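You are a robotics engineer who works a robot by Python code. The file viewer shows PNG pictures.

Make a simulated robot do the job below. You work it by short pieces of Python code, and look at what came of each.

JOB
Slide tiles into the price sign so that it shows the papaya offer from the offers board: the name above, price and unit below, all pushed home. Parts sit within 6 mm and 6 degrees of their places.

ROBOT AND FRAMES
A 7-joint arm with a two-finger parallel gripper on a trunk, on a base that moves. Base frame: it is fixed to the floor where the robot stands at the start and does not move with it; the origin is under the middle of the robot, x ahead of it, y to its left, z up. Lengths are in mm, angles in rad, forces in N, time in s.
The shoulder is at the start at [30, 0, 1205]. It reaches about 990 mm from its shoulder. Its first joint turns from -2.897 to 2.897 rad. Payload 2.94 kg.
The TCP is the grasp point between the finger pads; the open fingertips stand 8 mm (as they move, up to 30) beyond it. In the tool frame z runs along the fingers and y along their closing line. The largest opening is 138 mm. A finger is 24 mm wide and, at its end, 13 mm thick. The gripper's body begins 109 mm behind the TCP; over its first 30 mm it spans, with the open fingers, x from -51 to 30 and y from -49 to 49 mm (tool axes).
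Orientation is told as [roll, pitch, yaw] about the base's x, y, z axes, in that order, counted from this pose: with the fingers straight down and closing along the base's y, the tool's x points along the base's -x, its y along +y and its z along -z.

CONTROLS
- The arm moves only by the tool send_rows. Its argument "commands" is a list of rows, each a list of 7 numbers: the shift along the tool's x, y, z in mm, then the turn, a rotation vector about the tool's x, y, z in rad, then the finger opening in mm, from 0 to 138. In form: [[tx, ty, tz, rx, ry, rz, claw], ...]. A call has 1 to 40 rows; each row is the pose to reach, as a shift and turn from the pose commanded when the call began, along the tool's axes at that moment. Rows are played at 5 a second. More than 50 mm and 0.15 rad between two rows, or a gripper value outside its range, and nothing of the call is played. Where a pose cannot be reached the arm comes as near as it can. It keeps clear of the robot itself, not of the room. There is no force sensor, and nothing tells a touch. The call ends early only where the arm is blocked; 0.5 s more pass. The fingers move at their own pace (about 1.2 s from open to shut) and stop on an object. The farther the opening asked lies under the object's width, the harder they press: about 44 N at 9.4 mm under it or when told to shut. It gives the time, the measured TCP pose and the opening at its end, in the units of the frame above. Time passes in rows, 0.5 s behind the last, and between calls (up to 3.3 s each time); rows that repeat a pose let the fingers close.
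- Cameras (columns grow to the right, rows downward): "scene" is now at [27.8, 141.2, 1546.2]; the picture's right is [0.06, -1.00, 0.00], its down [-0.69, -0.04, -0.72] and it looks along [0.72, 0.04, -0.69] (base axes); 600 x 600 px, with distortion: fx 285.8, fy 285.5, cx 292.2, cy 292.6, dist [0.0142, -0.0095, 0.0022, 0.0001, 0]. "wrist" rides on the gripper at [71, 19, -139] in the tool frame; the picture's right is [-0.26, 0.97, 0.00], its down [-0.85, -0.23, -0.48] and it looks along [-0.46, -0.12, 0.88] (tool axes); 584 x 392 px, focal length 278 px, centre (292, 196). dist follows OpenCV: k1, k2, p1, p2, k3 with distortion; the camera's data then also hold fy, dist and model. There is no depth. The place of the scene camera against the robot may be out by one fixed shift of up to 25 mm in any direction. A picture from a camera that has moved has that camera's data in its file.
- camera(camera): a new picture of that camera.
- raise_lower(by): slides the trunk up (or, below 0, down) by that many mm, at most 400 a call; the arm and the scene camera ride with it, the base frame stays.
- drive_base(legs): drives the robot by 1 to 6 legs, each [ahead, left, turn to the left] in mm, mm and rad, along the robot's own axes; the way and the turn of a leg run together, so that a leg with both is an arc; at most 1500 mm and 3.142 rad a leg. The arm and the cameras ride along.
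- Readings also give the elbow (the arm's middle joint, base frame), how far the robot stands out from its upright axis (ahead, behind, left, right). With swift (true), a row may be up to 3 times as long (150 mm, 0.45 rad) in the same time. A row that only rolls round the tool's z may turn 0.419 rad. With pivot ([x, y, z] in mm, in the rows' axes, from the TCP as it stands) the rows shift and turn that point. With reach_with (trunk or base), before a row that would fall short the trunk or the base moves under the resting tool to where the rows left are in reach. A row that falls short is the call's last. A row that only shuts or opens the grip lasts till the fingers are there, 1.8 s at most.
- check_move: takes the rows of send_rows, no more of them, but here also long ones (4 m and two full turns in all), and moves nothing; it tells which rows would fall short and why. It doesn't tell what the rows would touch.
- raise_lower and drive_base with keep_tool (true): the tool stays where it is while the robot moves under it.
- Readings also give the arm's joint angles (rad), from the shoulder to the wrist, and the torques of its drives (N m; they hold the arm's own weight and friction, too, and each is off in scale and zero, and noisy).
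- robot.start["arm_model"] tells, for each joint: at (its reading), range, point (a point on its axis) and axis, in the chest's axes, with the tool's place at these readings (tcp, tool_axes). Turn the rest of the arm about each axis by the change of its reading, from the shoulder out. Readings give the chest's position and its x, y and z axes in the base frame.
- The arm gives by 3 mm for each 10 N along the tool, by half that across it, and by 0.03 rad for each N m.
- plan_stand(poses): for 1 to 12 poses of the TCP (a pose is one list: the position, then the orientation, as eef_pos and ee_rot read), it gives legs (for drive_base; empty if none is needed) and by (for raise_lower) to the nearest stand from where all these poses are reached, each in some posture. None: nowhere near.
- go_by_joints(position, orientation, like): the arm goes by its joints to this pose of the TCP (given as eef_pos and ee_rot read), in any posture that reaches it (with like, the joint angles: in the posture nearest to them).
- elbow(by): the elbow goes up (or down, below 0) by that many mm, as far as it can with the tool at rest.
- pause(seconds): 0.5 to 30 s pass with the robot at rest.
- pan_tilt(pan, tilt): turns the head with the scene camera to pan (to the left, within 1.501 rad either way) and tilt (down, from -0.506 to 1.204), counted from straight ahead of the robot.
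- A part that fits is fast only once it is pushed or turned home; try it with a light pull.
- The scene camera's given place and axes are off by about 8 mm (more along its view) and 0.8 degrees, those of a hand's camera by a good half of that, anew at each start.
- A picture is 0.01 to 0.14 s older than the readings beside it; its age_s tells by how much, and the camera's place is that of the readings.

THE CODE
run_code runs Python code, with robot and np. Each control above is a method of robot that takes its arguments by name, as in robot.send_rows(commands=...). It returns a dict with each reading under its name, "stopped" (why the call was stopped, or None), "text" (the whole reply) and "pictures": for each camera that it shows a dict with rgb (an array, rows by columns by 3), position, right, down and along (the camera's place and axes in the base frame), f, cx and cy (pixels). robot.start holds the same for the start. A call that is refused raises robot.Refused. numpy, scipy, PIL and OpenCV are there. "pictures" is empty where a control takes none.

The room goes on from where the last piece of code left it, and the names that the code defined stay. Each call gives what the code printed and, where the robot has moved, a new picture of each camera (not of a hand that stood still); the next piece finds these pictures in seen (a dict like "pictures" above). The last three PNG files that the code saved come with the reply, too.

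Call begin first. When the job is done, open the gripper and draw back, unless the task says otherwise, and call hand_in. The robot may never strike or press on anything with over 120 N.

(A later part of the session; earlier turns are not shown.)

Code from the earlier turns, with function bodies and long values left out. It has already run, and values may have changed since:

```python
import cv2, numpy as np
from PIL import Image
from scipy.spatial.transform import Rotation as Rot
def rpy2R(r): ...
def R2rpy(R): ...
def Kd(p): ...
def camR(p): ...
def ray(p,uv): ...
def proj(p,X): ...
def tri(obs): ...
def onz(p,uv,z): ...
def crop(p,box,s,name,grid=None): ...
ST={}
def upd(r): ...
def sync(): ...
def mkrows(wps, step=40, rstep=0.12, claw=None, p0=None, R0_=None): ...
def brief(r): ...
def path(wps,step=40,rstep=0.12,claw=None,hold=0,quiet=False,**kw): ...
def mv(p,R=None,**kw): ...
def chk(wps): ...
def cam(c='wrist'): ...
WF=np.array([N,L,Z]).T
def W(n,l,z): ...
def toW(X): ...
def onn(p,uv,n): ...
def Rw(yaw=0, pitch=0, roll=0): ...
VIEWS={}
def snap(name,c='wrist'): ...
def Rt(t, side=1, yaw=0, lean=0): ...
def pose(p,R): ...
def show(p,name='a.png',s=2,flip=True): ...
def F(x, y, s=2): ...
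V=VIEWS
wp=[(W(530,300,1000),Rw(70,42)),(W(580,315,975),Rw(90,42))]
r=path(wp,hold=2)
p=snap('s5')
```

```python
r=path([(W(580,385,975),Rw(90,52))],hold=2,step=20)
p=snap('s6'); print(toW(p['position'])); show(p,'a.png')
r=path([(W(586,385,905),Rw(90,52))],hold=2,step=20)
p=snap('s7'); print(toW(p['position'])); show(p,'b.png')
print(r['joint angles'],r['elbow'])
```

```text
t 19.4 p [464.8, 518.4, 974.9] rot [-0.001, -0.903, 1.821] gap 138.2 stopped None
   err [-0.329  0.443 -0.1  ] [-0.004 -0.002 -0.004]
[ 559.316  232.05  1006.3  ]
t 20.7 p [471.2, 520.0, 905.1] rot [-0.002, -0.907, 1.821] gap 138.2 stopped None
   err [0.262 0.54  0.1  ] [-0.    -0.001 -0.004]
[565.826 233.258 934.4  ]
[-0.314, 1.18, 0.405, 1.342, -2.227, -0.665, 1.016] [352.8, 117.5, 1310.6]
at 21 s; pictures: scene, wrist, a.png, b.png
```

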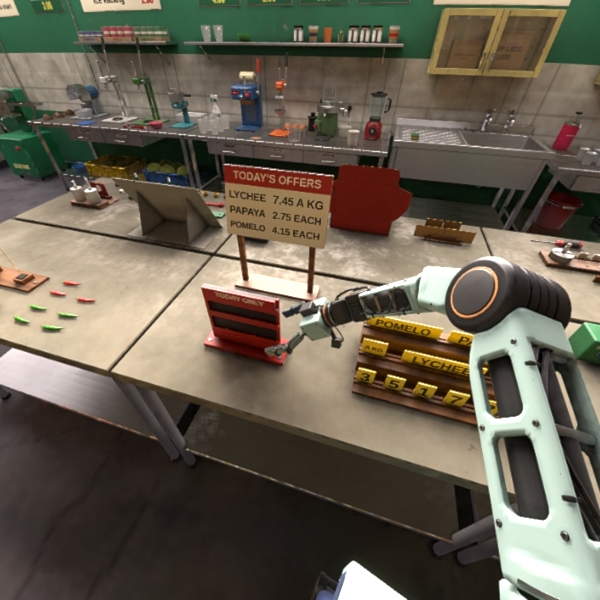

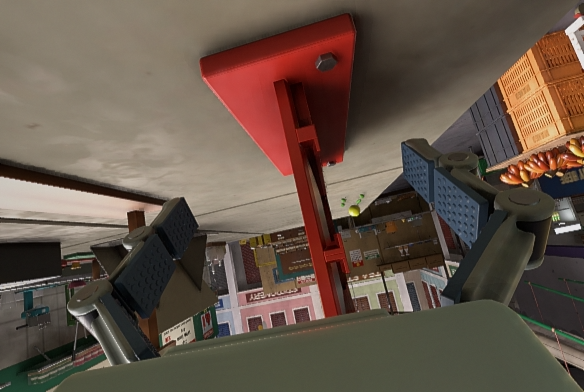

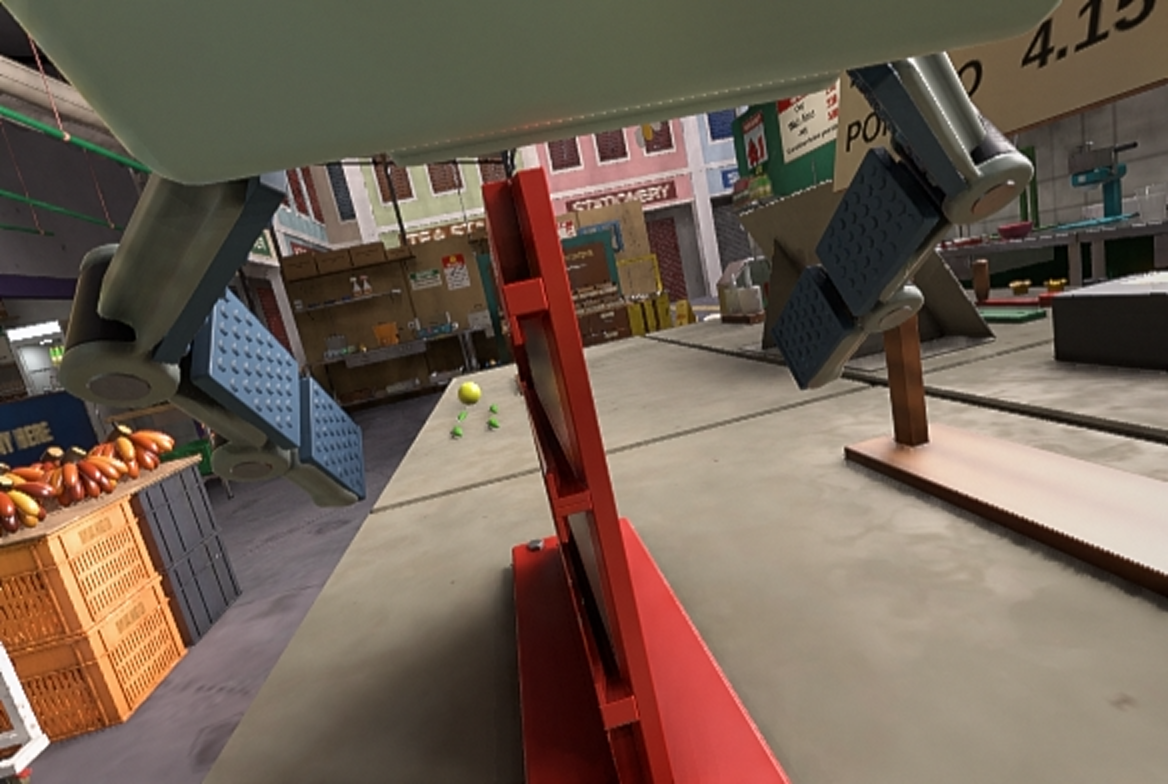

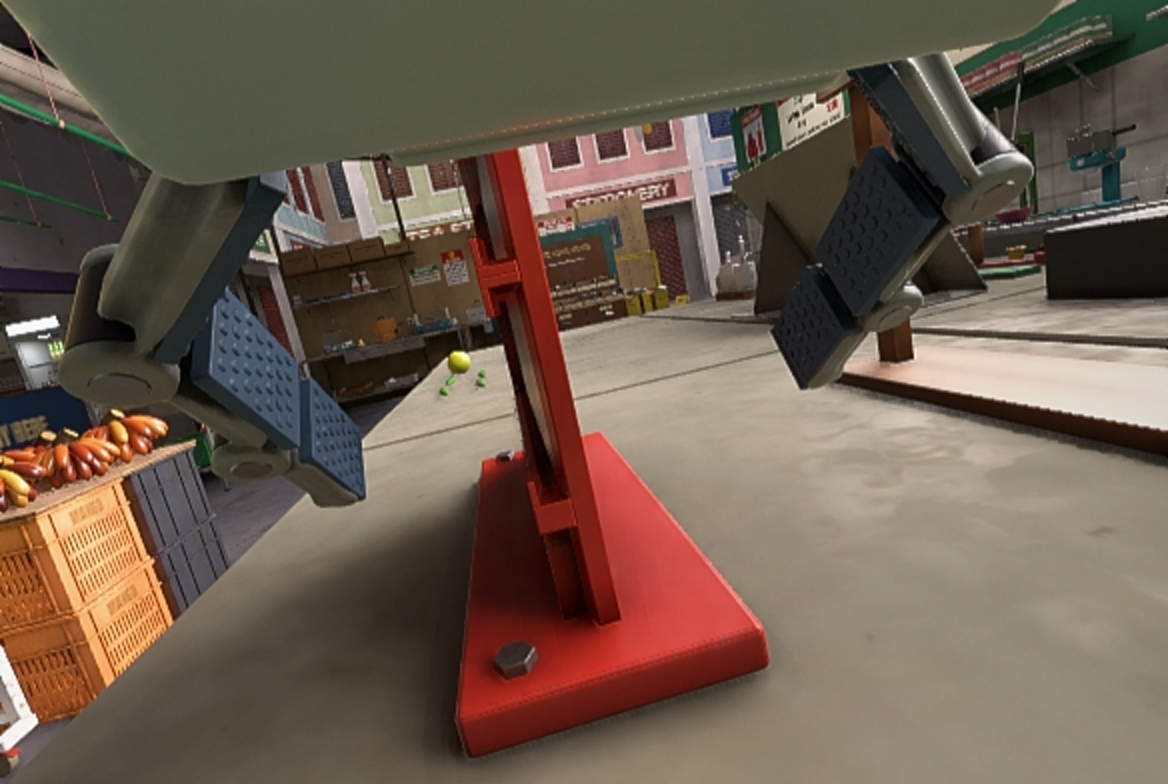

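```python
def ortho(p,axis,val,ra,rb,s=8,gamma=1.0,tick=10):
    # axis 'l': horizontal n (right = +n), vertical z; axis 'n': horizontal -l, vertical z ; axis 'z': horizontal -l, vertical n
    a=np.arange(ra[0],ra[1],1/s)+.5/s;b=(np.arange(rb[0],rb[1],1/s)+.5/s)[::-1]
    if axis!='l': a=a[::-1]
    AA,BB=np.meshgrid(a,b);C=np.full_like(AA,val)
    P={'l':(AA,C,BB),'n':(C,AA,BB),'z':(BB,AA,C)}[axis]
    X=np.stack(P,-1).reshape(-1,3)@WF.T
    Xc=(X-p['position'])@camR(p)
    if 'dist' in p: uv=proj(p,X)
    else: uv=Xc[:,:2]/Xc[:,2:]*p['f']+[p['cx'],p['cy']]
    uv=uv+np.array(p.get('off',(0,0)))
    uv=uv.reshape(*AA.shape,2).astype(np.float32)
    im=cv2.remap(np.ascontiguousarray(p['rgb']),uv[...,0],uv[...,1],cv2.INTER_CUBIC)
    if gamma!=1: im=(255*(im/255.)**gamma).astype(np.uint8)
    for v in range(int(np.ceil(ra[0]/tick)*tick),int(ra[1]),tick):
        x=int((v-ra[0])*s) if axis=='l' else int((ra[1]-v)*s)
        cv2.line(im,(x,0),(x,8),(0,255,255),1);cv2.line(im,(x,im.shape[0]-8),(x,im.shape[0]),(0,255,255),1);cv2.putText(im,str(v),(x-12,20),0,.38,(0,255,255),1)
    for v in range(int(np.ceil(rb[0]/tick)*tick),int(rb[1]),tick):
        y=int((rb[1]-v)*s);cv2.line(im,(0,y),(8,y),(0,255,255),1);cv2.putText(im,str(v),(10,y+4),0,.38,(0,255,255),1)
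    return im
def save(ims,name,ax=1):
    Image.fromarray(np.concatenate(ims,ax) if isinstance(ims,list) else ims).save(name)
save([ortho(V[k],'l',375,(550,605),(860,1015),7,0.7) for k in ('s5','s6','s7')],'a.png')
save([ortho(V[k],'n',569,(355,620),(825,1040),3,0.7,20) for k in ('s3','s4')],'b.png')
```

```text
at 21 s; pictures: a.png, b.png
```

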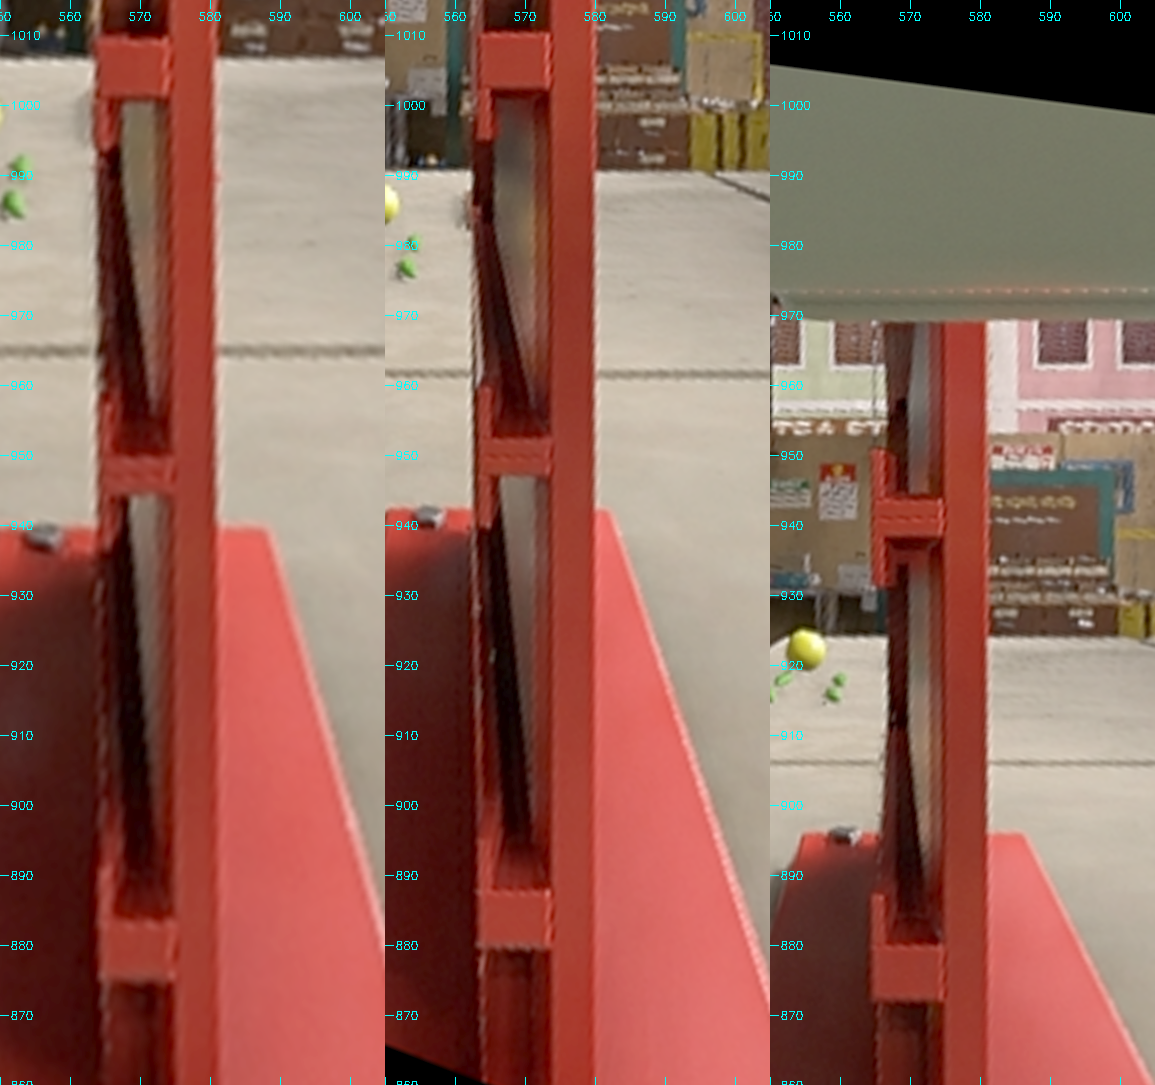

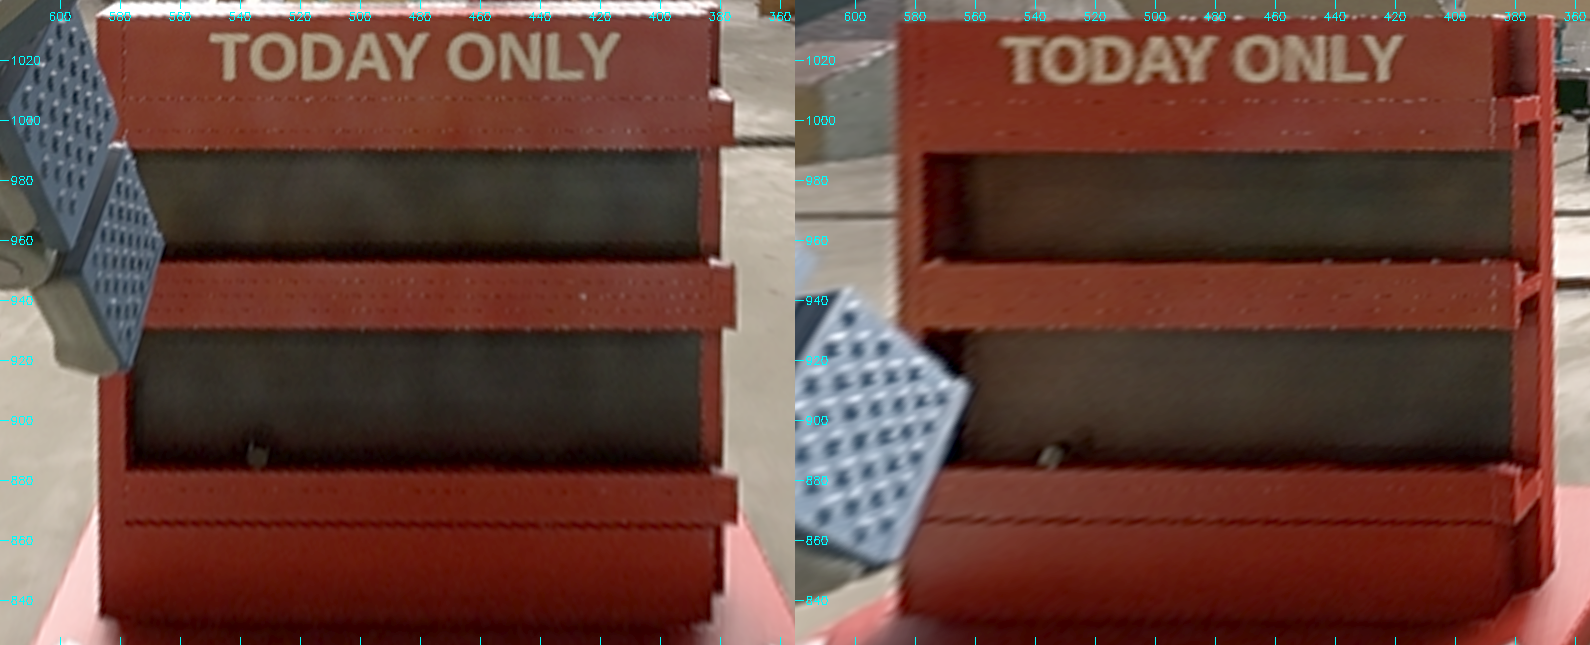

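```python
r=path([(W(580,310,930),Rw(90,45)),(W(570,290,1020),Rw(90,25))],hold=2,step=30)
p=snap('s8'); show(p,'a.png')
wp=[(W(540,200,1060),Rw(45,10)),(W(520,60,1010),Rw(0,10))]
chk(wp)
r=path(wp,hold=2)
print(r['joint angles'],r['elbow'])
p=snap('r1'); show(p,'b.png')
```

```text
t 22.7 p [479.9, 423.3, 1020.3] rot [-0.003, -0.429, 1.829] gap 138.2 stopped None
   err [ 0.666 -0.179  0.3  ] [-0.006 -0.004  0.004]
every row is in reach
t 25.9 p [488.4, 188.4, 1009.5] rot [0.002, -0.174, 0.251] gap 138.2 stopped None
   err [-0.014  0.114 -0.5  ] [ 0.002  0.001 -0.002]
[-1.138, 0.661, -0.944, 1.951, -2.34, -0.737, 2.644] [154.1, 204.8, 1477.9]
at 26 s; pictures: scene, wrist, a.png, b.png
```

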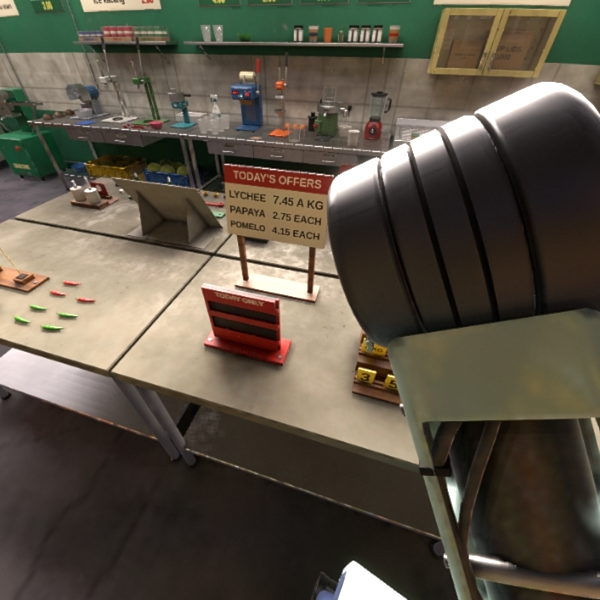

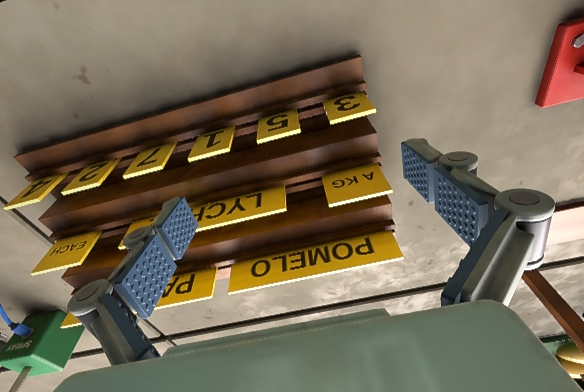

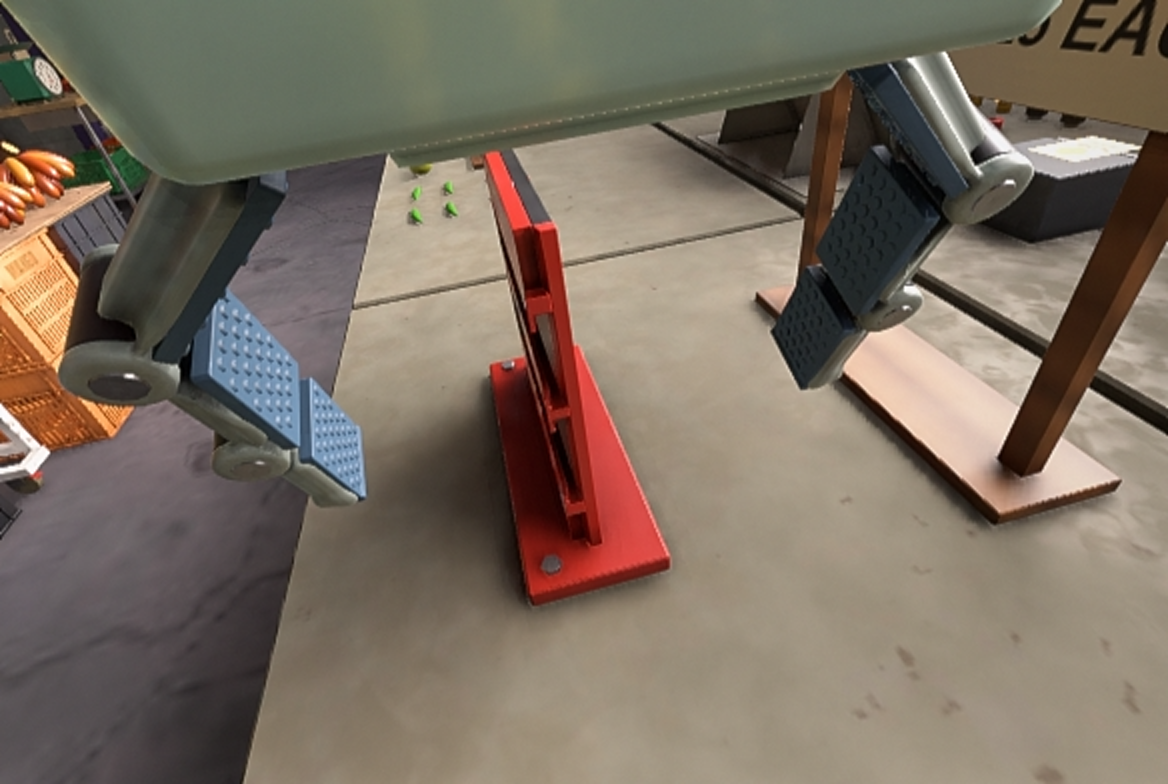

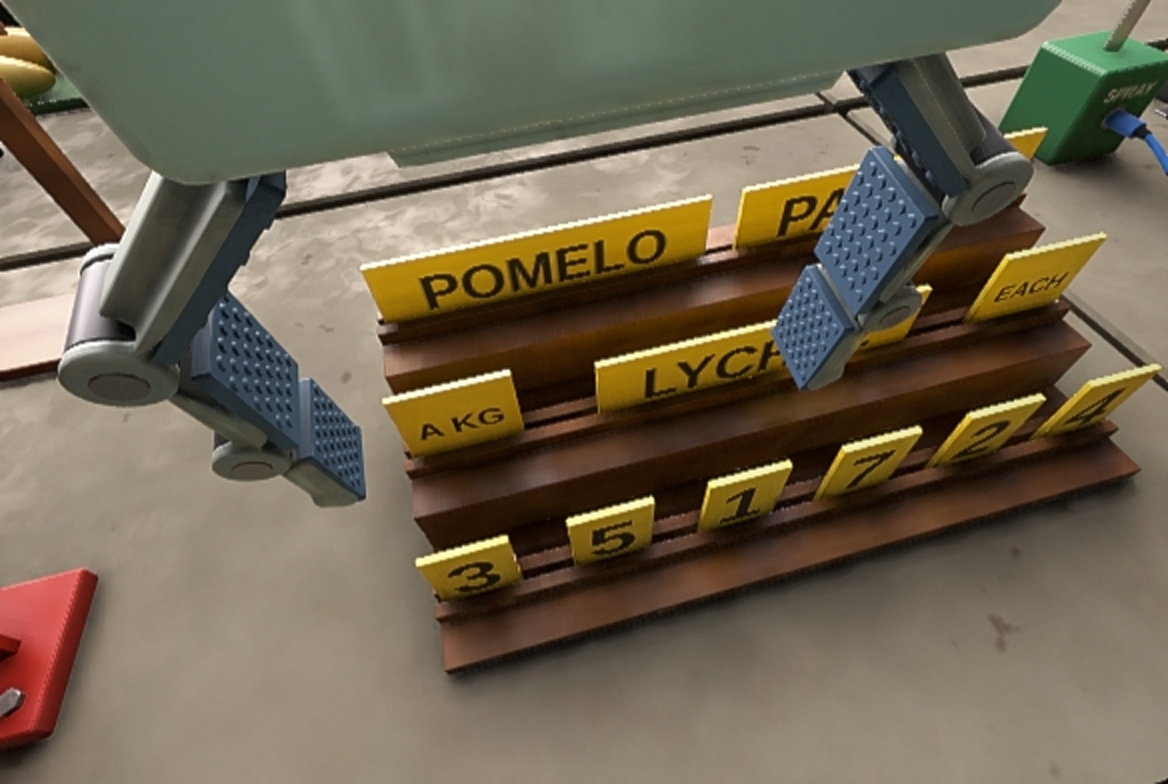

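```python
AM=robot.start['arm_model']
from scipy.optimize import least_squares
Q0=np.array(AM['at']);PT=np.array(AM['point']);AX=np.array(AM['axis']);AX/=np.linalg.norm(AX,axis=1)[:,None];RG=np.array(AM['range'])
def fk(q,chest=None):
    chest=np.array(ST['r']['chest position']) if chest is None else chest
    Rm=np.eye(3);t=np.zeros(3);pts=[]
    for i in range(7):
        pts.append(Rm@PT[i]+t+chest)
        Ri=Rot.from_rotvec(AX[i]*(q[i]-Q0[i])).as_matrix()
        t=t+Rm@(PT[i]-Ri@PT[i]);Rm=Rm@Ri
    return Rm@np.array(AM['tcp'])+t+chest,Rm@np.array(AM['tool_axes']).T,np.array(pts)
def ik(p,R,q0,w=0.02,chest=None):
    def f(q):
        a,b,_=fk(q,chest);return np.r_[(a-p)/100,Rot.from_matrix(b@R.T).as_rotvec()*2,w*(q-q0)]
    s=least_squares(f,np.clip(q0,RG[:,0]+.02,RG[:,1]-.02),bounds=(RG[:,0]+.01,RG[:,1]-.01))
    a,b,pts=fk(s.x,chest);return s.x,np.linalg.norm(a-p),pts[3]
q=np.array(ST['r']['joint angles']);a,b,pts=fk(q);print(a,ST['p'],R2rpy(b),pts[3])
for side in (1,-1):
  for t in (30,45):
    print('side',side,'t',t)
    for pp in [W(574,360,900),W(574,360,970),W(540,-180,890),W(660,-250,960),W(600,-260,930),W(540,50,890)]:
        q,e,el=ik(pp,Rt(t,side),np.array([0,0.8,0.4,1.5,0,1.2,-1.5*side]))
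        print(toW(pp),q,round(e,1),el)
```

```text
[ 489.511  188.395 1010.948] [ 488.4  188.4 1009.5] [ 0.002 -0.174  0.252] [ 155.415  203.477 1477.984]
side 1 t 30
[574. 360. 900.] [-0.681  1.021 -0.042  1.359  0.836  0.721  1.348] 0.0 [ 284.12   203.607 1365.002]
[574. 360. 970.] [-0.692  0.893 -0.059  1.38   0.767  0.803  1.449] 0.0 [ 264.616  191.269 1405.14 ]
[ 540. -180.  890.] [ 0.19   1.059 -0.164  1.328  0.647  1.155  0.638] 0.0 [ 354.227  -67.945 1353.122]
[ 660. -250.  960.] [0.317 1.488 0.282 0.198 0.174 1.671 1.067] 7.8 [ 377.369 -103.519 1203.297]
[ 600. -260.  930.] [0.345 1.286 0.001 0.697 0.427 1.481 0.864] 0.1 [ 365.066 -120.119 1274.408]
[540.  50. 890.] [-0.172  0.897 -0.095  1.691  0.845  0.843  0.758] 0.0 [ 329.629   48.595 1404.077]
side 1 t 45
[574. 360. 900.] [-0.429  1.08   0.207  1.422  1.008  0.694  1.01 ] 0.0 [ 331.046  145.213 1346.243]
[574. 360. 970.] [-0.444  0.934  0.182  1.468  0.968  0.756  1.12 ] 0.0 [ 307.707  138.66  1393.088]
[ 540. -180.  890.] [ 0.352  1.218 -0.029  1.113  0.652  1.389  0.632] 0.0 [ 358.707 -121.48  1298.547]
[ 660. -250.  960.] [0.396 1.541 0.391 0.195 0.274 1.717 1.042] 19.9 [ 368.764 -127.151 1185.112]
[ 600. -260.  930.] [0.447 1.59  0.362 0.201 0.265 1.8   0.962] 5.5 [ 360.102 -144.475 1167.249]
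[540.  50. 890.] [0.033 1.011 0.039 1.609 0.898 1.001 0.619] 0.0 [ 353.951   -9.418 1368.375]
side -1 t 30
[574. 360. 900.] [-0.089  1.328  1.036  1.359 -0.782  0.702 -0.786] 0.0 [ 380.571   60.763 1275.647]
[574. 360. 970.] [-0.064  1.217  1.094  1.38  -0.721  0.787 -0.768] 0.0 [ 371.431   52.313 1316.098]
[ 540. -180.  890.] [ 0.855  1.369  1.057  1.328 -0.647  1.155 -1.722] 0.0 [ 287.171 -248.934 1261.725]
[ 660. -250.  960.] [ 0.343  1.5    0.579  0.198 -0.118  1.671 -2.044] 7.8 [ 377.326 -103.66  1203.168]
[ 600. -260.  930.] [ 0.6    1.398  0.845  0.697 -0.382  1.475 -1.996] 0.1 [ 341.288 -181.239 1245.62 ]
[540.  50. 890.] [ 0.642  1.342  1.13   1.691 -0.834  0.837 -1.182] 0.0 [ 332.938 -187.048 1273.444]
side -1 t 45
[574. 360. 900.] [ 0.097  1.529  1.21   1.422 -0.811  0.614 -0.953] 0.0 [ 392.521   -2.77  1209.11 ]
[574. 360. 970.] [ 0.12   1.413  1.268  1.467 -0.766  0.672 -0.89 ] 0.0 [ 389.376  -10.259 1252.738]
[ 540. -180.  890.] [ 0.861  1.52   1.1    1.114 -0.491  1.34  -1.9  ] 0.0 [ 288.906 -253.303 1208.686]
[ 660. -250.  960.] [ 0.42   1.556  0.689  0.194 -0.019  1.714 -2.07 ] 19.9 [ 368.77  -127.124 1185.039]
[ 600. -260.  930.] [ 0.473  1.605  0.668  0.2   -0.035  1.797 -2.147] 5.4 [ 359.991 -144.621 1166.844]
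[540.  50. 890.] [ 0.765  1.561  1.234  1.609 -0.744  0.921 -1.397] 0.0 [ 312.938 -226.132 1198.308]
at 26 s; pictures: none, as the robot has not moved
```

```python
r=path([(W(520,0,1060),Rw(0,5)),(W(520,-60,1170),Rw(0,0))],hold=0)
print(r['joint angles'],r['elbow'])
pt=W(520,-40,1170);Rg=Rt(20,-1)
q,e,el=ik(pt,Rg,np.array([0.5,0.8,0.8,1.6,-0.5,1.2,-1.3]));print(q,e,el)
r=upd(robot.go_by_joints(position=[float(x) for x in pt],orientation=[float(x) for x in R2rpy(Rg)],like=[float(x) for x in q]));sync()
print(r['text'])
```

```text
t 27.6 p [516.9, 72.0, 1170.0] rot [-0.007, -0.002, 0.254] gap 138.2 stopped None
   err [-1.56  -0.109  0.   ] [-0.006 -0.004  0.001]
[-1.007, 0.675, -1.3, 1.592, -2.484, -1.381, 2.524] [180.4, 181.1, 1480.7]
[ 0.747  0.631  1.115  1.567 -0.22   1.262 -1.482] 0.008911419638356588 [ 216.548 -130.093 1487.73 ]
time_s: 34.8
eef_pos: [513.5, 92.6, 1170.7]
ee_rot: [-0.001, -0.346, 1.823]
finger_gap: 138.2
joint angles: [0.74, 0.623, 1.103, 1.564, -0.213, 1.262, -1.487]
joint torques: [1.28, -15.01, 6.39, -5.96, 0.44, -0.01, -0.02]
elbow: [214.5, -126.9, 1488.4]
trunk travel left (down, up): [-425.0, 29.0]
robot x, y, heading: [-2.2, 1.5, -0.003]
stands out: [611.0, 283.0, 291.0, 283.0]
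chest position: [1.1, 0.0, 1205.4]
chest axes: [[1.0, 0.0, -0.0001], [0.0, 1.0, 0.0], [0.0001, 0.0, 1.0]]
head pan, tilt: [0.548, 0.721]
at 35 s; pictures: scene, wrist
```

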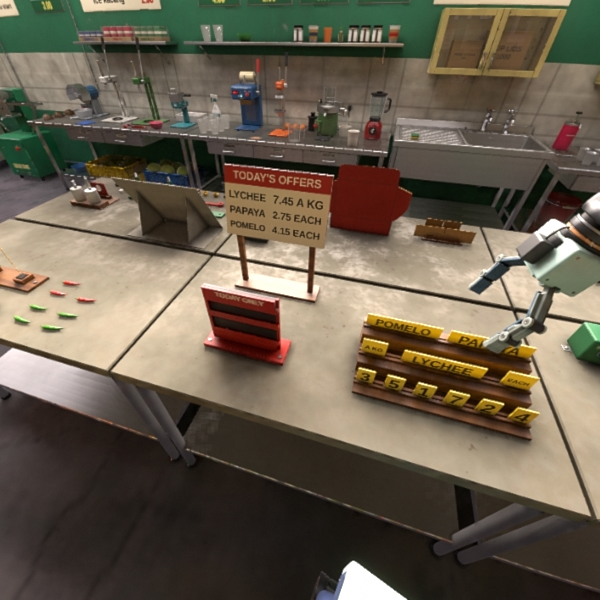

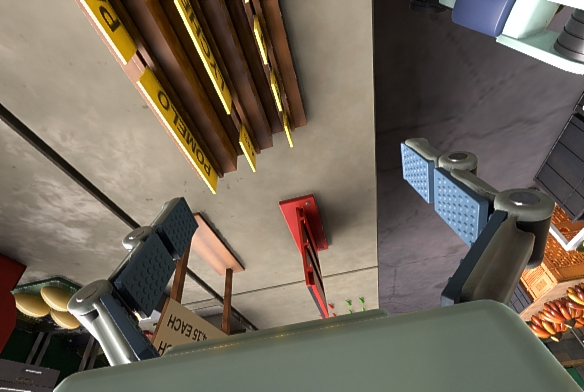

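```python
snap('r2')
r=upd(robot.drive_base(legs=[[0,0,0.256],[15,-150,0]]));sync()
print(r['text'])
r=upd(robot.pan_tilt(pan=0.15,tilt=0.8));sync()
print(toW(ST['p']))
```

```text
time_s: 37.9
eef_pos: [526.1, 77.5, 1169.8]
ee_rot: [-0.003, -0.345, 2.081]
finger_gap: 138.2
joint angles: [0.74, 0.623, 1.103, 1.564, -0.213, 1.262, -1.487]
joint torques: [0.71, -15.2, 6.12, -6.17, 0.36, -0.11, 0.01]
elbow: [293.9, -214.0, 1488.0]
trunk travel left (down, up): [-425.0, 29.0]
robot x, y, heading: [53.0, -141.2, 0.252]
stands out: [611.0, 283.0, 291.0, 283.0]
chest position: [51.5, -140.1, 1204.5]
chest axes: [[0.9673, 0.2535, 0.0001], [-0.2535, 0.9673, 0.0002], [0.0, -0.0002, 1.0]]
head pan, tilt: [0.548, 0.721]
[ 528.916  -56.84  1169.8  ]
at 39 s; pictures: scene, wrist
```

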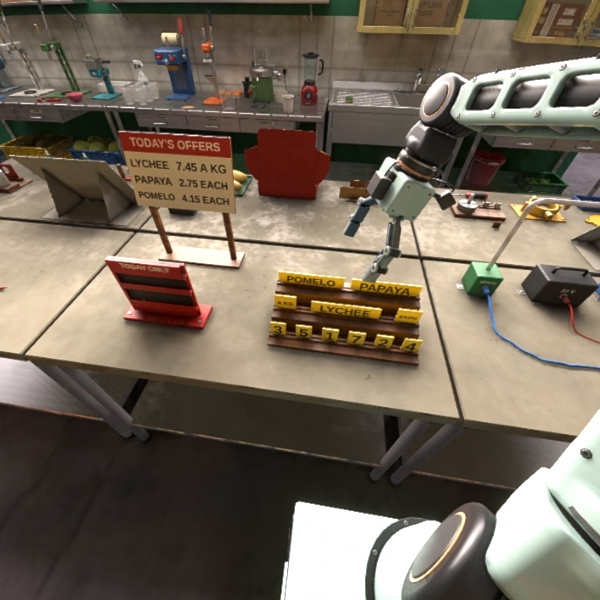

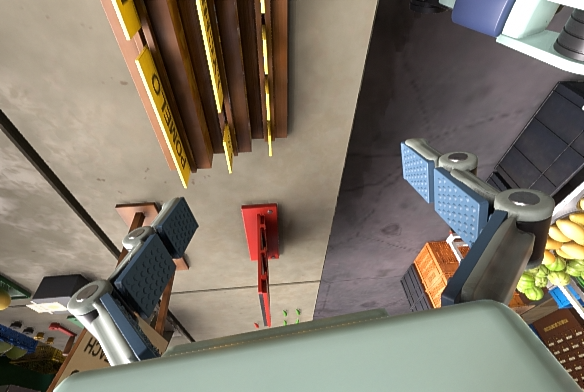

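```python
def fk(q,chest=None):
    r=ST['r'];C=np.array(r['chest axes']).T;chest=np.array(r['chest position'])
    Rm=np.eye(3);t=np.zeros(3);pts=[]
    for i in range(7):
        pts.append(C@(Rm@PT[i]+t)+chest)
        Ri=Rot.from_rotvec(AX[i]*(q[i]-Q0[i])).as_matrix()
        t=t+Rm@(PT[i]-Ri@PT[i]);Rm=Rm@Ri
    return C@(Rm@np.array(AM['tcp'])+t)+chest,C@Rm@np.array(AM['tool_axes']).T,np.array(pts)
def snap(name,c='wrist'):
    r=robot.camera(camera=c); p=r['pictures'][c]
    if 'eef_pos' in r: upd(r)
    p['tp']=ST['p'].copy();p['tR']=ST['R'].copy();p['gap']=ST['gap'];p['q']=ST['r']['joint angles'];p['fk']=fk(p['q'])[:2];VIEWS[name]=p;return p
snap('r3')
lst=[('r4',W(600,-120,1030),Rw(90,5)),('r5',W(600,-200,1020),Rw(90,25)),('r6',W(570,-170,1020),Rw(55,20)),('r7',W(540,-190,1000),Rw(20,20)),('r8',W(520,-150,980),Rw(0,30)),('r9',W(530,-120,1010),Rw(-35,15))]
chk([(a,b) for _,a,b in lst])
ims=[]
for nm,a,b in lst:
    r=mv(a,b,hold=3,step=30,rstep=0.1)
    if r['stopped']: break
    p=snap(nm);print(nm,r['joint angles'],r['elbow']);ims.append(p['rgb'][::-1,::-1])
save([np.concatenate(ims[i:i+2],1) for i in range(0,len(ims)-1,2)],'a.png',0)
```

```text
every row is in reach
t 41.0 p [610.1, 34.6, 1029.3] rot [0.0, -0.089, 1.82] gap 138.2 stopped None
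   err [-0.834  0.55  -0.7  ] [ 0.002  0.    -0.004]
r4 [0.487, 0.784, 0.761, 1.525, -0.494, 1.035, -1.196] [350.5, -173.9, 1440.1]
t 42.5 p [630.7, -43.8, 1020.1] rot [-0.004, -0.438, 1.826] gap 138.2 stopped None
   err [-0.265 -0.398  0.1  ] [ 0.003 -0.003  0.   ]
r5 [0.84, 0.976, 0.923, 1.429, -0.326, 1.093, -1.573] [351.9, -280.8, 1391.7]
t 44.6 p [593.0, -21.0, 1019.4] rot [-0.001, -0.351, 1.214] gap 138.2 stopped None
   err [-1.409  0.868 -0.6  ] [ 0.001 -0.002  0.001]
r6 [0.794, 0.66, 0.777, 1.84, -0.218, 0.644, -0.963] [298.6, -235.7, 1473.0]
t 46.7 p [569.4, -48.6, 999.5] rot [0.007, -0.352, 0.599] gap 138.2 stopped None
   err [-0.972  0.143 -0.5  ] [ 0.007  0.001 -0.001]
r7 [0.607, 0.473, 0.499, 2.089, -0.126, 0.328, -0.421] [269.0, -183.6, 1511.1]
t 48.2 p [540.9, -15.8, 979.3] rot [0.003, -0.52, 0.247] gap 138.2 stopped None
   err [-0.094 -0.775 -0.7  ] [ 0.002  0.004 -0.005]
r8 [0.019, 0.396, 0.016, 2.344, 0.037, -0.119, -0.037] [247.8, -94.2, 1525.2]
t 50.3 p [543.0, 17.5, 1010.3] rot [-0.001, -0.26, -0.357] gap 138.2 stopped None
   err [-0.164  0.976  0.3  ] [-0.     0.002  0.001]
r9 [-0.717, 0.52, -0.675, 2.011, 0.274, 0.532, 0.531] [214.4, 22.9, 1503.9]
at 50 s; pictures: scene, wrist, a.png
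```

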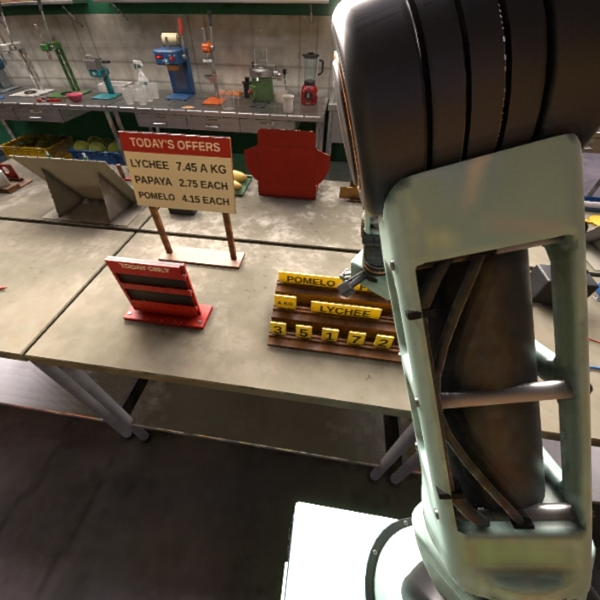

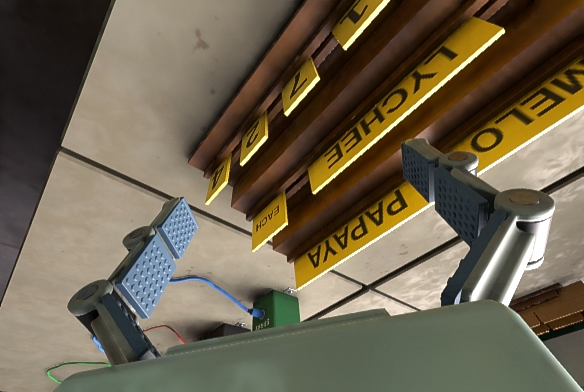

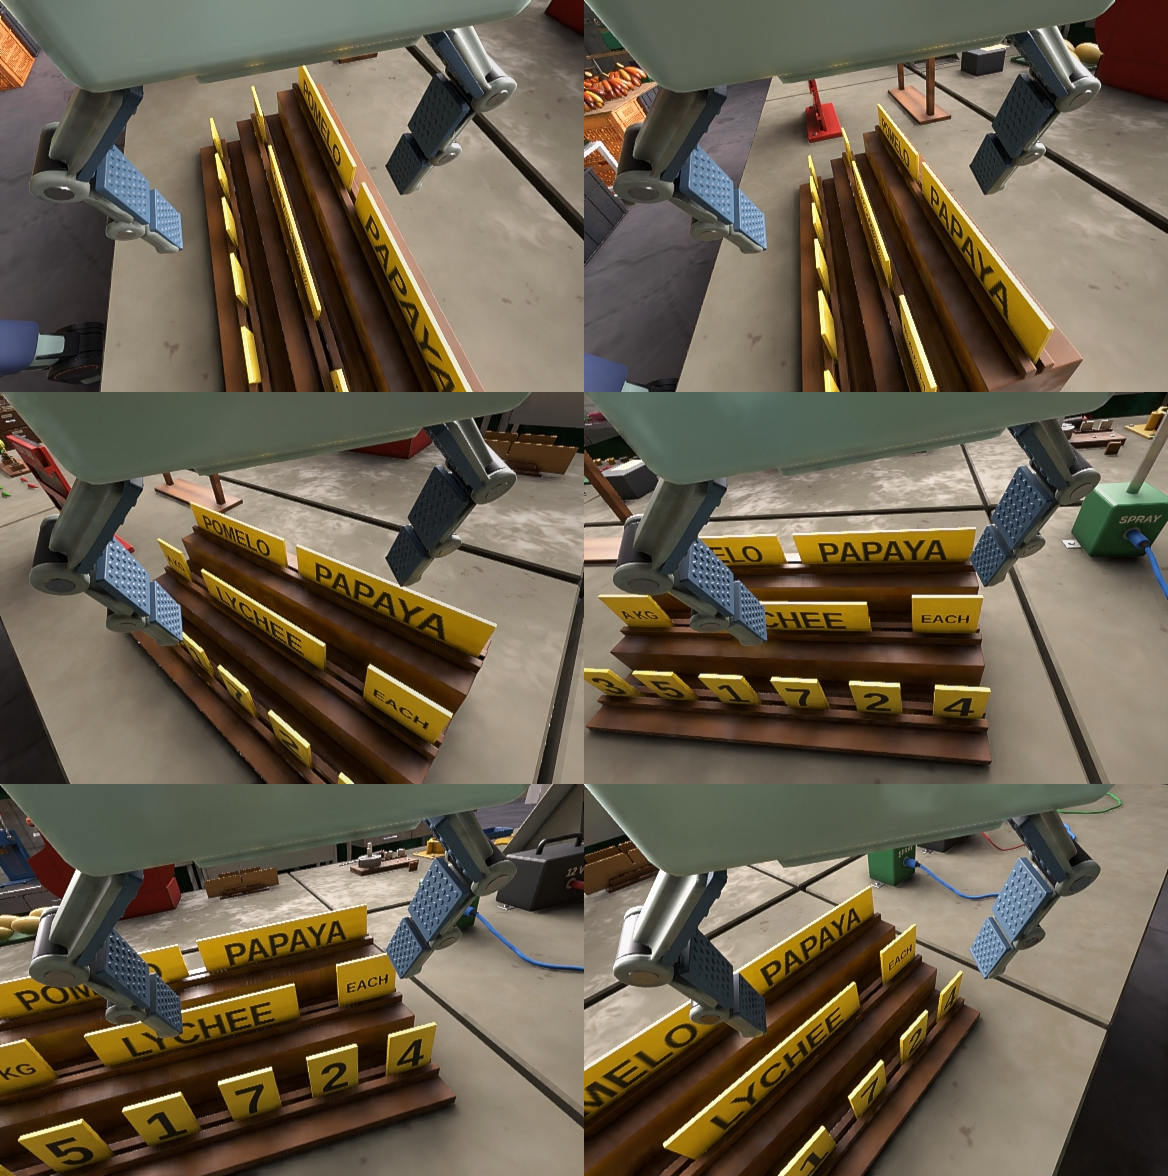

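```python
for k,p in V.items():
    tc=p['tR'].T@(p['position']-p['tp']); Rc=p['tR'].T@camR(p)
    s=''
    if 'fk' in p: s=str(p['fk'][0]-p['tp'])+str(Rot.from_matrix(p['fk'][1]@p['tR'].T).as_rotvec()*1000)
    print(k,tc,Rot.from_matrix(Rc).as_rotvec()*1000,p['age_s'],s)
st=np.array([p['rgb'] for p in V.values()]).astype(float)
mask=np.full((392,584),255,np.uint8)
cv2.fillPoly(mask,[np.array([(50,392),(100,366),(62,305),(70,282),(108,278),(120,232),(150,222),(165,198),(188,192),(202,228),(180,268),(152,322),(160,342),(385,303),(438,302),(462,255),(398,180),(396,136),(425,134),(480,150),(484,178),(540,183),(560,205),(550,268),(520,280),(516,305),(584,365),(584,392)])],0)
im=V['r7']['rgb'].copy();im[mask==0]//=2;save(im,'a.png')
print(cv2.__version__, hasattr(cv2,'AffineFeature'))
```

```text
s1 [  71.171   19.247 -139.647] [-348.245 -452.965 1792.386] 0.022 
s2 [  70.916   18.31  -138.896] [-347.626 -450.529 1793.495] 0.026 
s3 [  70.469   17.653 -138.987] [-348.195 -452.751 1794.236] 0.023 
s4 [  72.49    19.357 -139.991] [-347.59  -454.221 1794.555] 0.032 
s5 [  69.413   19.822 -138.785] [-347.287 -456.015 1793.054] 0.019 
s6 [  70.413   19.895 -140.006] [-350.024 -452.719 1793.058] 0.015 
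s7 [  70.729   19.85  -138.019] [-346.237 -448.179 1793.536] 0.021 
s8 [  71.064   19.948 -137.362] [-349.014 -457.833 1793.81 ] 0.046 
r1 [  70.404   18.835 -138.442] [-348.035 -454.888 1792.867] 0.044 
r2 [  72.09    20.095 -139.111] [-347.336 -453.751 1791.085] 0.043 
r3 [  70.957   19.886 -139.366] [-347.583 -454.247 1794.727] 0.023 [-1.303  0.795 -0.195][-0.48   1.278 -0.312]
r4 [  70.238   20.018 -138.893] [-345.742 -453.453 1792.808] 0.044 [-1.563  2.078 -0.773][ 1.129 -2.055  0.705]
r5 [  70.909   18.724 -137.746] [-348.626 -455.635 1794.134] 0.018 [-0.864  0.807 -0.725][ 1.144  2.459 -0.947]
r6 [  70.561   18.157 -140.015] [-344.786 -456.06  1791.622] 0.027 [-0.093  0.89   0.622][-0.963 -2.094 -0.183]
r7 [  71.104   18.116 -140.408] [-345.038 -453.963 1792.68 ] 0.036 [-0.634  0.149  0.55 ][-2.764 -0.517  0.64 ]
r8 [  70.889   19.332 -139.054] [-346.963 -453.77  1793.2  ] 0.043 [-1.382  1.582 -0.173][-0.278 -0.501  1.609]
r9 [  70.429   19.45  -139.824] [-346.938 -456.17  1792.517] 0.019 [-1.329  0.624 -0.159][-0.26   0.348 -1.29 ]
4.12.0 True
at 50 s; pictures: a.png
```

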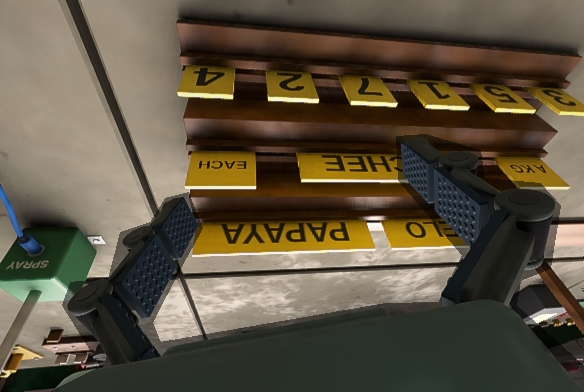

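```python
import time
t0=time.time()
sift=cv2.SIFT_create(contrastThreshold=0.02)
FE={}
def feats(k):
    if k in FE: return FE[k]
    g=cv2.cvtColor(np.ascontiguousarray(V[k]['rgb']),cv2.COLOR_RGB2GRAY)
    sf=cv2.SIFT_create(0,3,0.02,10,1.6,cv2.CV_32F,True)
    kp,d=sf.detectAndCompute(g,mask)
    d=np.sqrt(d/(d.sum(1,keepdims=True)+1e-9))
    FE[k]=(np.array([x.pt for x in kp]),d.astype(np.float32));return FE[k]
def dirs(p,uv):
    v=np.c_[(uv-[p['cx'],p['cy']])/p['f'],np.ones(len(uv))]@camR(p).T;return v/np.linalg.norm(v,axis=1)[:,None]
def match(a,b,tol=0.02):
    ua,da=feats(a);ub,db=feats(b);pa,pb=V[a],V[b]
    D=2-2*da@db.T;j=D.argmin(1);i=np.arange(len(ua));s=np.partition(D,1,1)
    ok=(s[:,0]<0.6*s[:,1])&(D.argmin(0)[j]==i)
    i,j=i[ok],j[ok]
    va,vb=dirs(pa,ua[i]),dirs(pb,ub[j]);t=pb['position']-pa['position']
    if np.linalg.norm(t)<15: return []
    nn=np.cross(va,t);nn/=np.linalg.norm(nn,axis=1)[:,None]
    ok=abs((nn*vb).sum(1))<tol
    return list(zip(i[ok],j[ok]))
def tracks(keys):
    par={}
    def fnd(x):
        while par.setdefault(x,x)!=x: x=par[x]
        return x
    for ia,a in enumerate(keys):
        for b in keys[ia+1:]:
            for i,j in match(a,b): par[fnd((a,tuple(FE[a][0][i])))]=fnd((b,tuple(FE[b][0][j])))
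    T={}
    for x in list(par): T.setdefault(fnd(x),[]).append(x)
    out=[]
    for t in T.values():
        if len({k for k,_ in t})<len(t): continue
        try: X,e=tri([(V[k],np.array(uv)) for k,uv in t])
        except: continue
        if np.abs(e).max()<8 and all((X-V[k]['position'])@V[k]['along']>60 for k,_ in t): out.append((X,t))
    return out
keys=list(V)
TR=tracks(keys)
print(len(TR),sum(len(t)>2 for X,t in TR),sum(np.linalg.norm(X-V[t[0][0]]['position'])<500 for X,t in TR),time.time()-t0)
print({k:sum(any(a==k for a,_ in t) for X,t in TR) for k in keys})
```

```text
761 218 260 3.801150321960449
{'s1': 127, 's2': 124, 's3': 28, 's4': 37, 's5': 129, 's6': 204, 's7': 177, 's8': 76, 'r1': 126, 'r2': 134, 'r3': 80, 'r4': 51, 'r5': 96, 'r6': 109, 'r7': 137, 'r8': 106, 'r9': 88}
at 50 s; pictures: none, as the robot has not moved
```

```python
from scipy.sparse import lil_matrix
def BA(TR,keys,sp=0.5,sr=0.0015,fitf=False,base_shift=None,verbose=True,man=[]):
    ki={k:i for i,k in enumerate(keys)};nk=len(keys)
    TT=[(X,t,0.4) for X,t in TR if all(k in ki for k,_ in t)]+man
    P0=np.array([V[k]['position'] for k in keys]);C0=np.array([camR(V[k]) for k in keys])
    ci=np.array([ki[k] for X,t,s in TT for k,_ in t]);pi=np.array([i for i,(X,t,s) in enumerate(TT) for _ in t]);uv=np.array([u for X,t,s in TT for _,u in t]);sg=np.array([s for X,t,s in TT for _ in t])
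    X0=np.array([X for X,t,s in TT]);ctr=W(550,0,1000)
    old=np.array([k in (base_shift or []) for k in keys])
    G=12
    def cams(x):
        d=x[G:G+6*nk].reshape(nk,6)
        P=P0+C0@x[:3]+d[:,:3];C=Rot.from_rotvec(d[:,3:]/1000).as_matrix()@C0@Rot.from_rotvec(x[3:6]/1000).as_matrix()
        Rz=Rot.from_rotvec([0,0,x[11]/1000]).as_matrix()
        P[old]=(P[old]-ctr)@Rz.T+ctr+[x[9],x[10],0];C[old]=Rz@C[old]
        return P,C
    def res(x):
        P,C=cams(x);X=x[G+6*nk:].reshape(-1,3)
        Xc=np.einsum('ij,ijk->ik',X[pi]-P[ci],C[ci])
        e=(Xc[:,:2]/Xc[:,2:]*(278.4+x[6])+[292+x[7],196+x[8]]-uv)/sg[:,None]
        d=x[G:G+6*nk].reshape(nk,6)
        return e,np.r_[(d/([sp]*3+[sr*1000]*3)).ravel(),x[:G]/np.array([5,5,5,8,8,8,3 if fitf else .001,.5,.5,3,3,5])]
    wt=np.ones(len(uv))
    def f(x):
        e,pr=res(x);return np.r_[(e*wt[:,None]).ravel(),pr]
    x=np.r_[np.zeros(G+6*nk),X0.ravel()]
    no=len(uv);nc=G+6*nk
    for it in range(25):
        e,_=res(x);en=np.linalg.norm(e,axis=1);c=max(1.5,8*0.7**it);wt=1/np.sqrt(1+(en/c)**2)
        r0=f(x);rows=[];cols=[];vals=[]
        import scipy.sparse as sps
        from scipy.sparse.linalg import spsolve
        h=1e-3;oi=np.arange(2*no)
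        for g in range(G):
            dx=np.zeros_like(x);dx[g]=h;J=(f(x+dx)-r0)/h;nz=np.nonzero(J)[0];rows.append(nz);cols.append(np.full(len(nz),g));vals.append(J[nz])
        for a in range(6):
            dx=np.zeros_like(x);dx[G+a:nc:6]=h;J=(f(x+dx)-r0)/h
            rows+=[oi,2*no+a+6*np.arange(nk)];cols+=[G+6*np.repeat(ci,2)+a,G+a+6*np.arange(nk)];vals+=[J[:2*no],J[2*no+a+6*np.arange(nk)]]
        for a in range(3):
            dx=np.zeros_like(x);dx[nc+a::3]=h;J=(f(x+dx)-r0)/h
            rows.append(oi);cols.append(nc+3*np.repeat(pi,2)+a);vals.append(J[:2*no])
        J=sps.csr_matrix((np.concatenate(vals),(np.concatenate(rows),np.concatenate(cols))),shape=(len(r0),len(x)))
        H=(J.T@J+sps.diags(np.r_[np.zeros(nc),np.full(len(x)-nc,1e-5)])).tocsc()
        x=x-spsolve(H,J.T@r0)
    E=np.zeros((len(x),G));E[:G]=np.eye(G);sd=np.sqrt(np.diag(spsolve(H,sps.csc_matrix(E)).toarray()[:G]))
    e,_=res(x);en=np.linalg.norm(e*sg[:,None],axis=1)
    if verbose:
        print('G',x[:G],'\nsd',sd,'median px',np.median(en))
        d=x[G:nc].reshape(nk,6);print('view rms',np.sqrt((d**2).mean(0)))
    P,C=cams(x)
    return x[:G],{k:(P[i],C[i]) for k,i in ki.items()},x[nc:].reshape(-1,3),x[G:nc].reshape(nk,6)
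OLD=[k for k in keys if k[0]=='s' or k in('r1','r2')]
g,cams,XX,d=BA(TR,keys,base_shift=OLD,fitf=True)
g,cams,XX,d=BA(TR,keys,base_shift=OLD)
print(d)
```

```text
G [ -2.049   0.087 -14.665  -4.748  10.696  -0.266   0.606  -0.307   0.021  -0.534  -0.037  -0.747] 
sd [0.355 0.824 0.782 1.152 0.977 0.789 0.277 0.211 0.299 0.505 0.608 0.815] median px 0.17364106271768506
view rms [0.303 0.365 0.478 0.48  0.887 0.734]
G [ -2.049   0.01  -13.821  -4.143  10.588  -0.342   0.     -0.36   -0.157  -0.525   0.118  -0.639] 
sd [0.355 0.824 0.701 1.098 0.973 0.789 0.001 0.209 0.285 0.504 0.6   0.814] median px 0.17291939939544582
view rms [0.314 0.395 0.475 0.52  0.877 0.72 ]
[[ 0.599 -0.515 -0.342  0.496  0.155  1.325]
 [-0.059  0.275  0.256 -0.324 -1.099  0.754]
 [-0.054  0.317 -0.503  0.312 -0.013  1.024]
 [-0.093  0.807  0.821  0.226 -0.554 -0.006]
 [ 0.466 -0.404 -0.385 -0.782  1.302 -0.414]
 [ 0.131  0.377 -0.658  0.254 -0.794 -0.889]
 [-0.178 -0.607  0.473  0.822  0.245 -0.399]
 [-0.548 -0.184  0.465  0.348 -1.507  0.586]
 [-0.434 -0.166  0.572 -0.592 -0.247  0.375]
 [ 0.156  0.103 -0.166  0.018  0.1   -0.899]
 [-0.123  0.124 -0.065  0.348  0.243  0.387]
 [ 0.     0.179 -0.36   0.423 -1.684 -0.931]
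 [ 0.442 -0.172  0.622 -0.452  1.362  0.808]
 [ 0.12  -0.414  0.081 -0.843  1.05  -0.314]
 [ 0.231  0.684 -0.014  0.581  0.648  0.194]
 [-0.462 -0.111  0.105 -0.061 -0.155  0.095]
 [-0.193 -0.294 -0.902  0.847  0.712 -1.106]]
at 50 s; pictures: none, as the robot has not moved
```

```python
def nominal():
    tc=np.mean([p['tR'].T@(p['position']-p['tp']) for p in V.values() if 'dist' not in p],0)
    Rc=Rot.from_matrix([p['tR'].T@camR(p) for p in V.values() if 'dist' not in p]).mean().as_matrix()
    return tc,Rc
TC0,RC0=nominal();print(TC0)
def toolcam(g):
    Rc=RC0@Rot.from_rotvec(g[3:6]/1000).as_matrix()
    return dict(position=TC0+RC0@g[:3],right=Rc[:,0],down=Rc[:,1],along=Rc[:,2],f=278.4+g[6],cx=292+g[7],cy=196+g[8])
def orthoT(im,tc,y,ra,rb,s=8):
    # plane y=const in tool frame; horizontal x, vertical z (down)
    a=np.arange(ra[0],ra[1],1/s)+.5/s;b=np.arange(rb[0],rb[1],1/s)+.5/s
    AA,BB=np.meshgrid(a,b);X=np.stack([AA,np.full_like(AA,y),BB],-1).reshape(-1,3)
    Xc=(X-tc['position'])@camR(tc);uv=(Xc[:,:2]/Xc[:,2:]*tc['f']+[tc['cx'],tc['cy']]).reshape(*AA.shape,2).astype(np.float32)
    o=cv2.remap(np.ascontiguousarray(im),uv[...,0],uv[...,1],cv2.INTER_CUBIC)
    for v in range(int(np.ceil(ra[0]/10)*10),int(ra[1]),10):
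        x=int((v-ra[0])*s);cv2.line(o,(x,0),(x,o.shape[0] if v==0 else 8),(255,255,0),1);cv2.putText(o,str(v),(x-8,20),0,.38,(255,255,0),1)
    for v in range(int(np.ceil(rb[0]/10)*10),int(rb[1]),10):
        yy=int((v-rb[0])*s);cv2.line(o,(0,yy),(o.shape[1] if v==0 else 8,yy),(255,255,0),1);cv2.putText(o,str(v),(10,yy+4),0,.38,(255,255,0),1)
    return o
avg=np.mean([p['rgb'] for p in V.values()],0).astype(np.uint8)
im=V['s2']['rgb']
save([orthoT(im,toolcam(gg),y,(-28,28),(-70,25),6) for gg in (np.zeros(12),g) for y in (-69.1,69.1)],'a.png')
print(toolcam(g))
```

```text
[  70.838   19.217 -139.091]
{'position': array([  77.714,   18.958, -151.251]), 'right': array([-0.257,  0.966, -0.009]), 'down': array([-0.847, -0.229, -0.48 ]), 'along': array([-0.466, -0.115,  0.877]), 'f': np.float64(278.40000536173096), 'cx': np.float64(291.6395544665235), 'cy': np.float64(195.84342505282467)}
at 50 s; pictures: a.png
```

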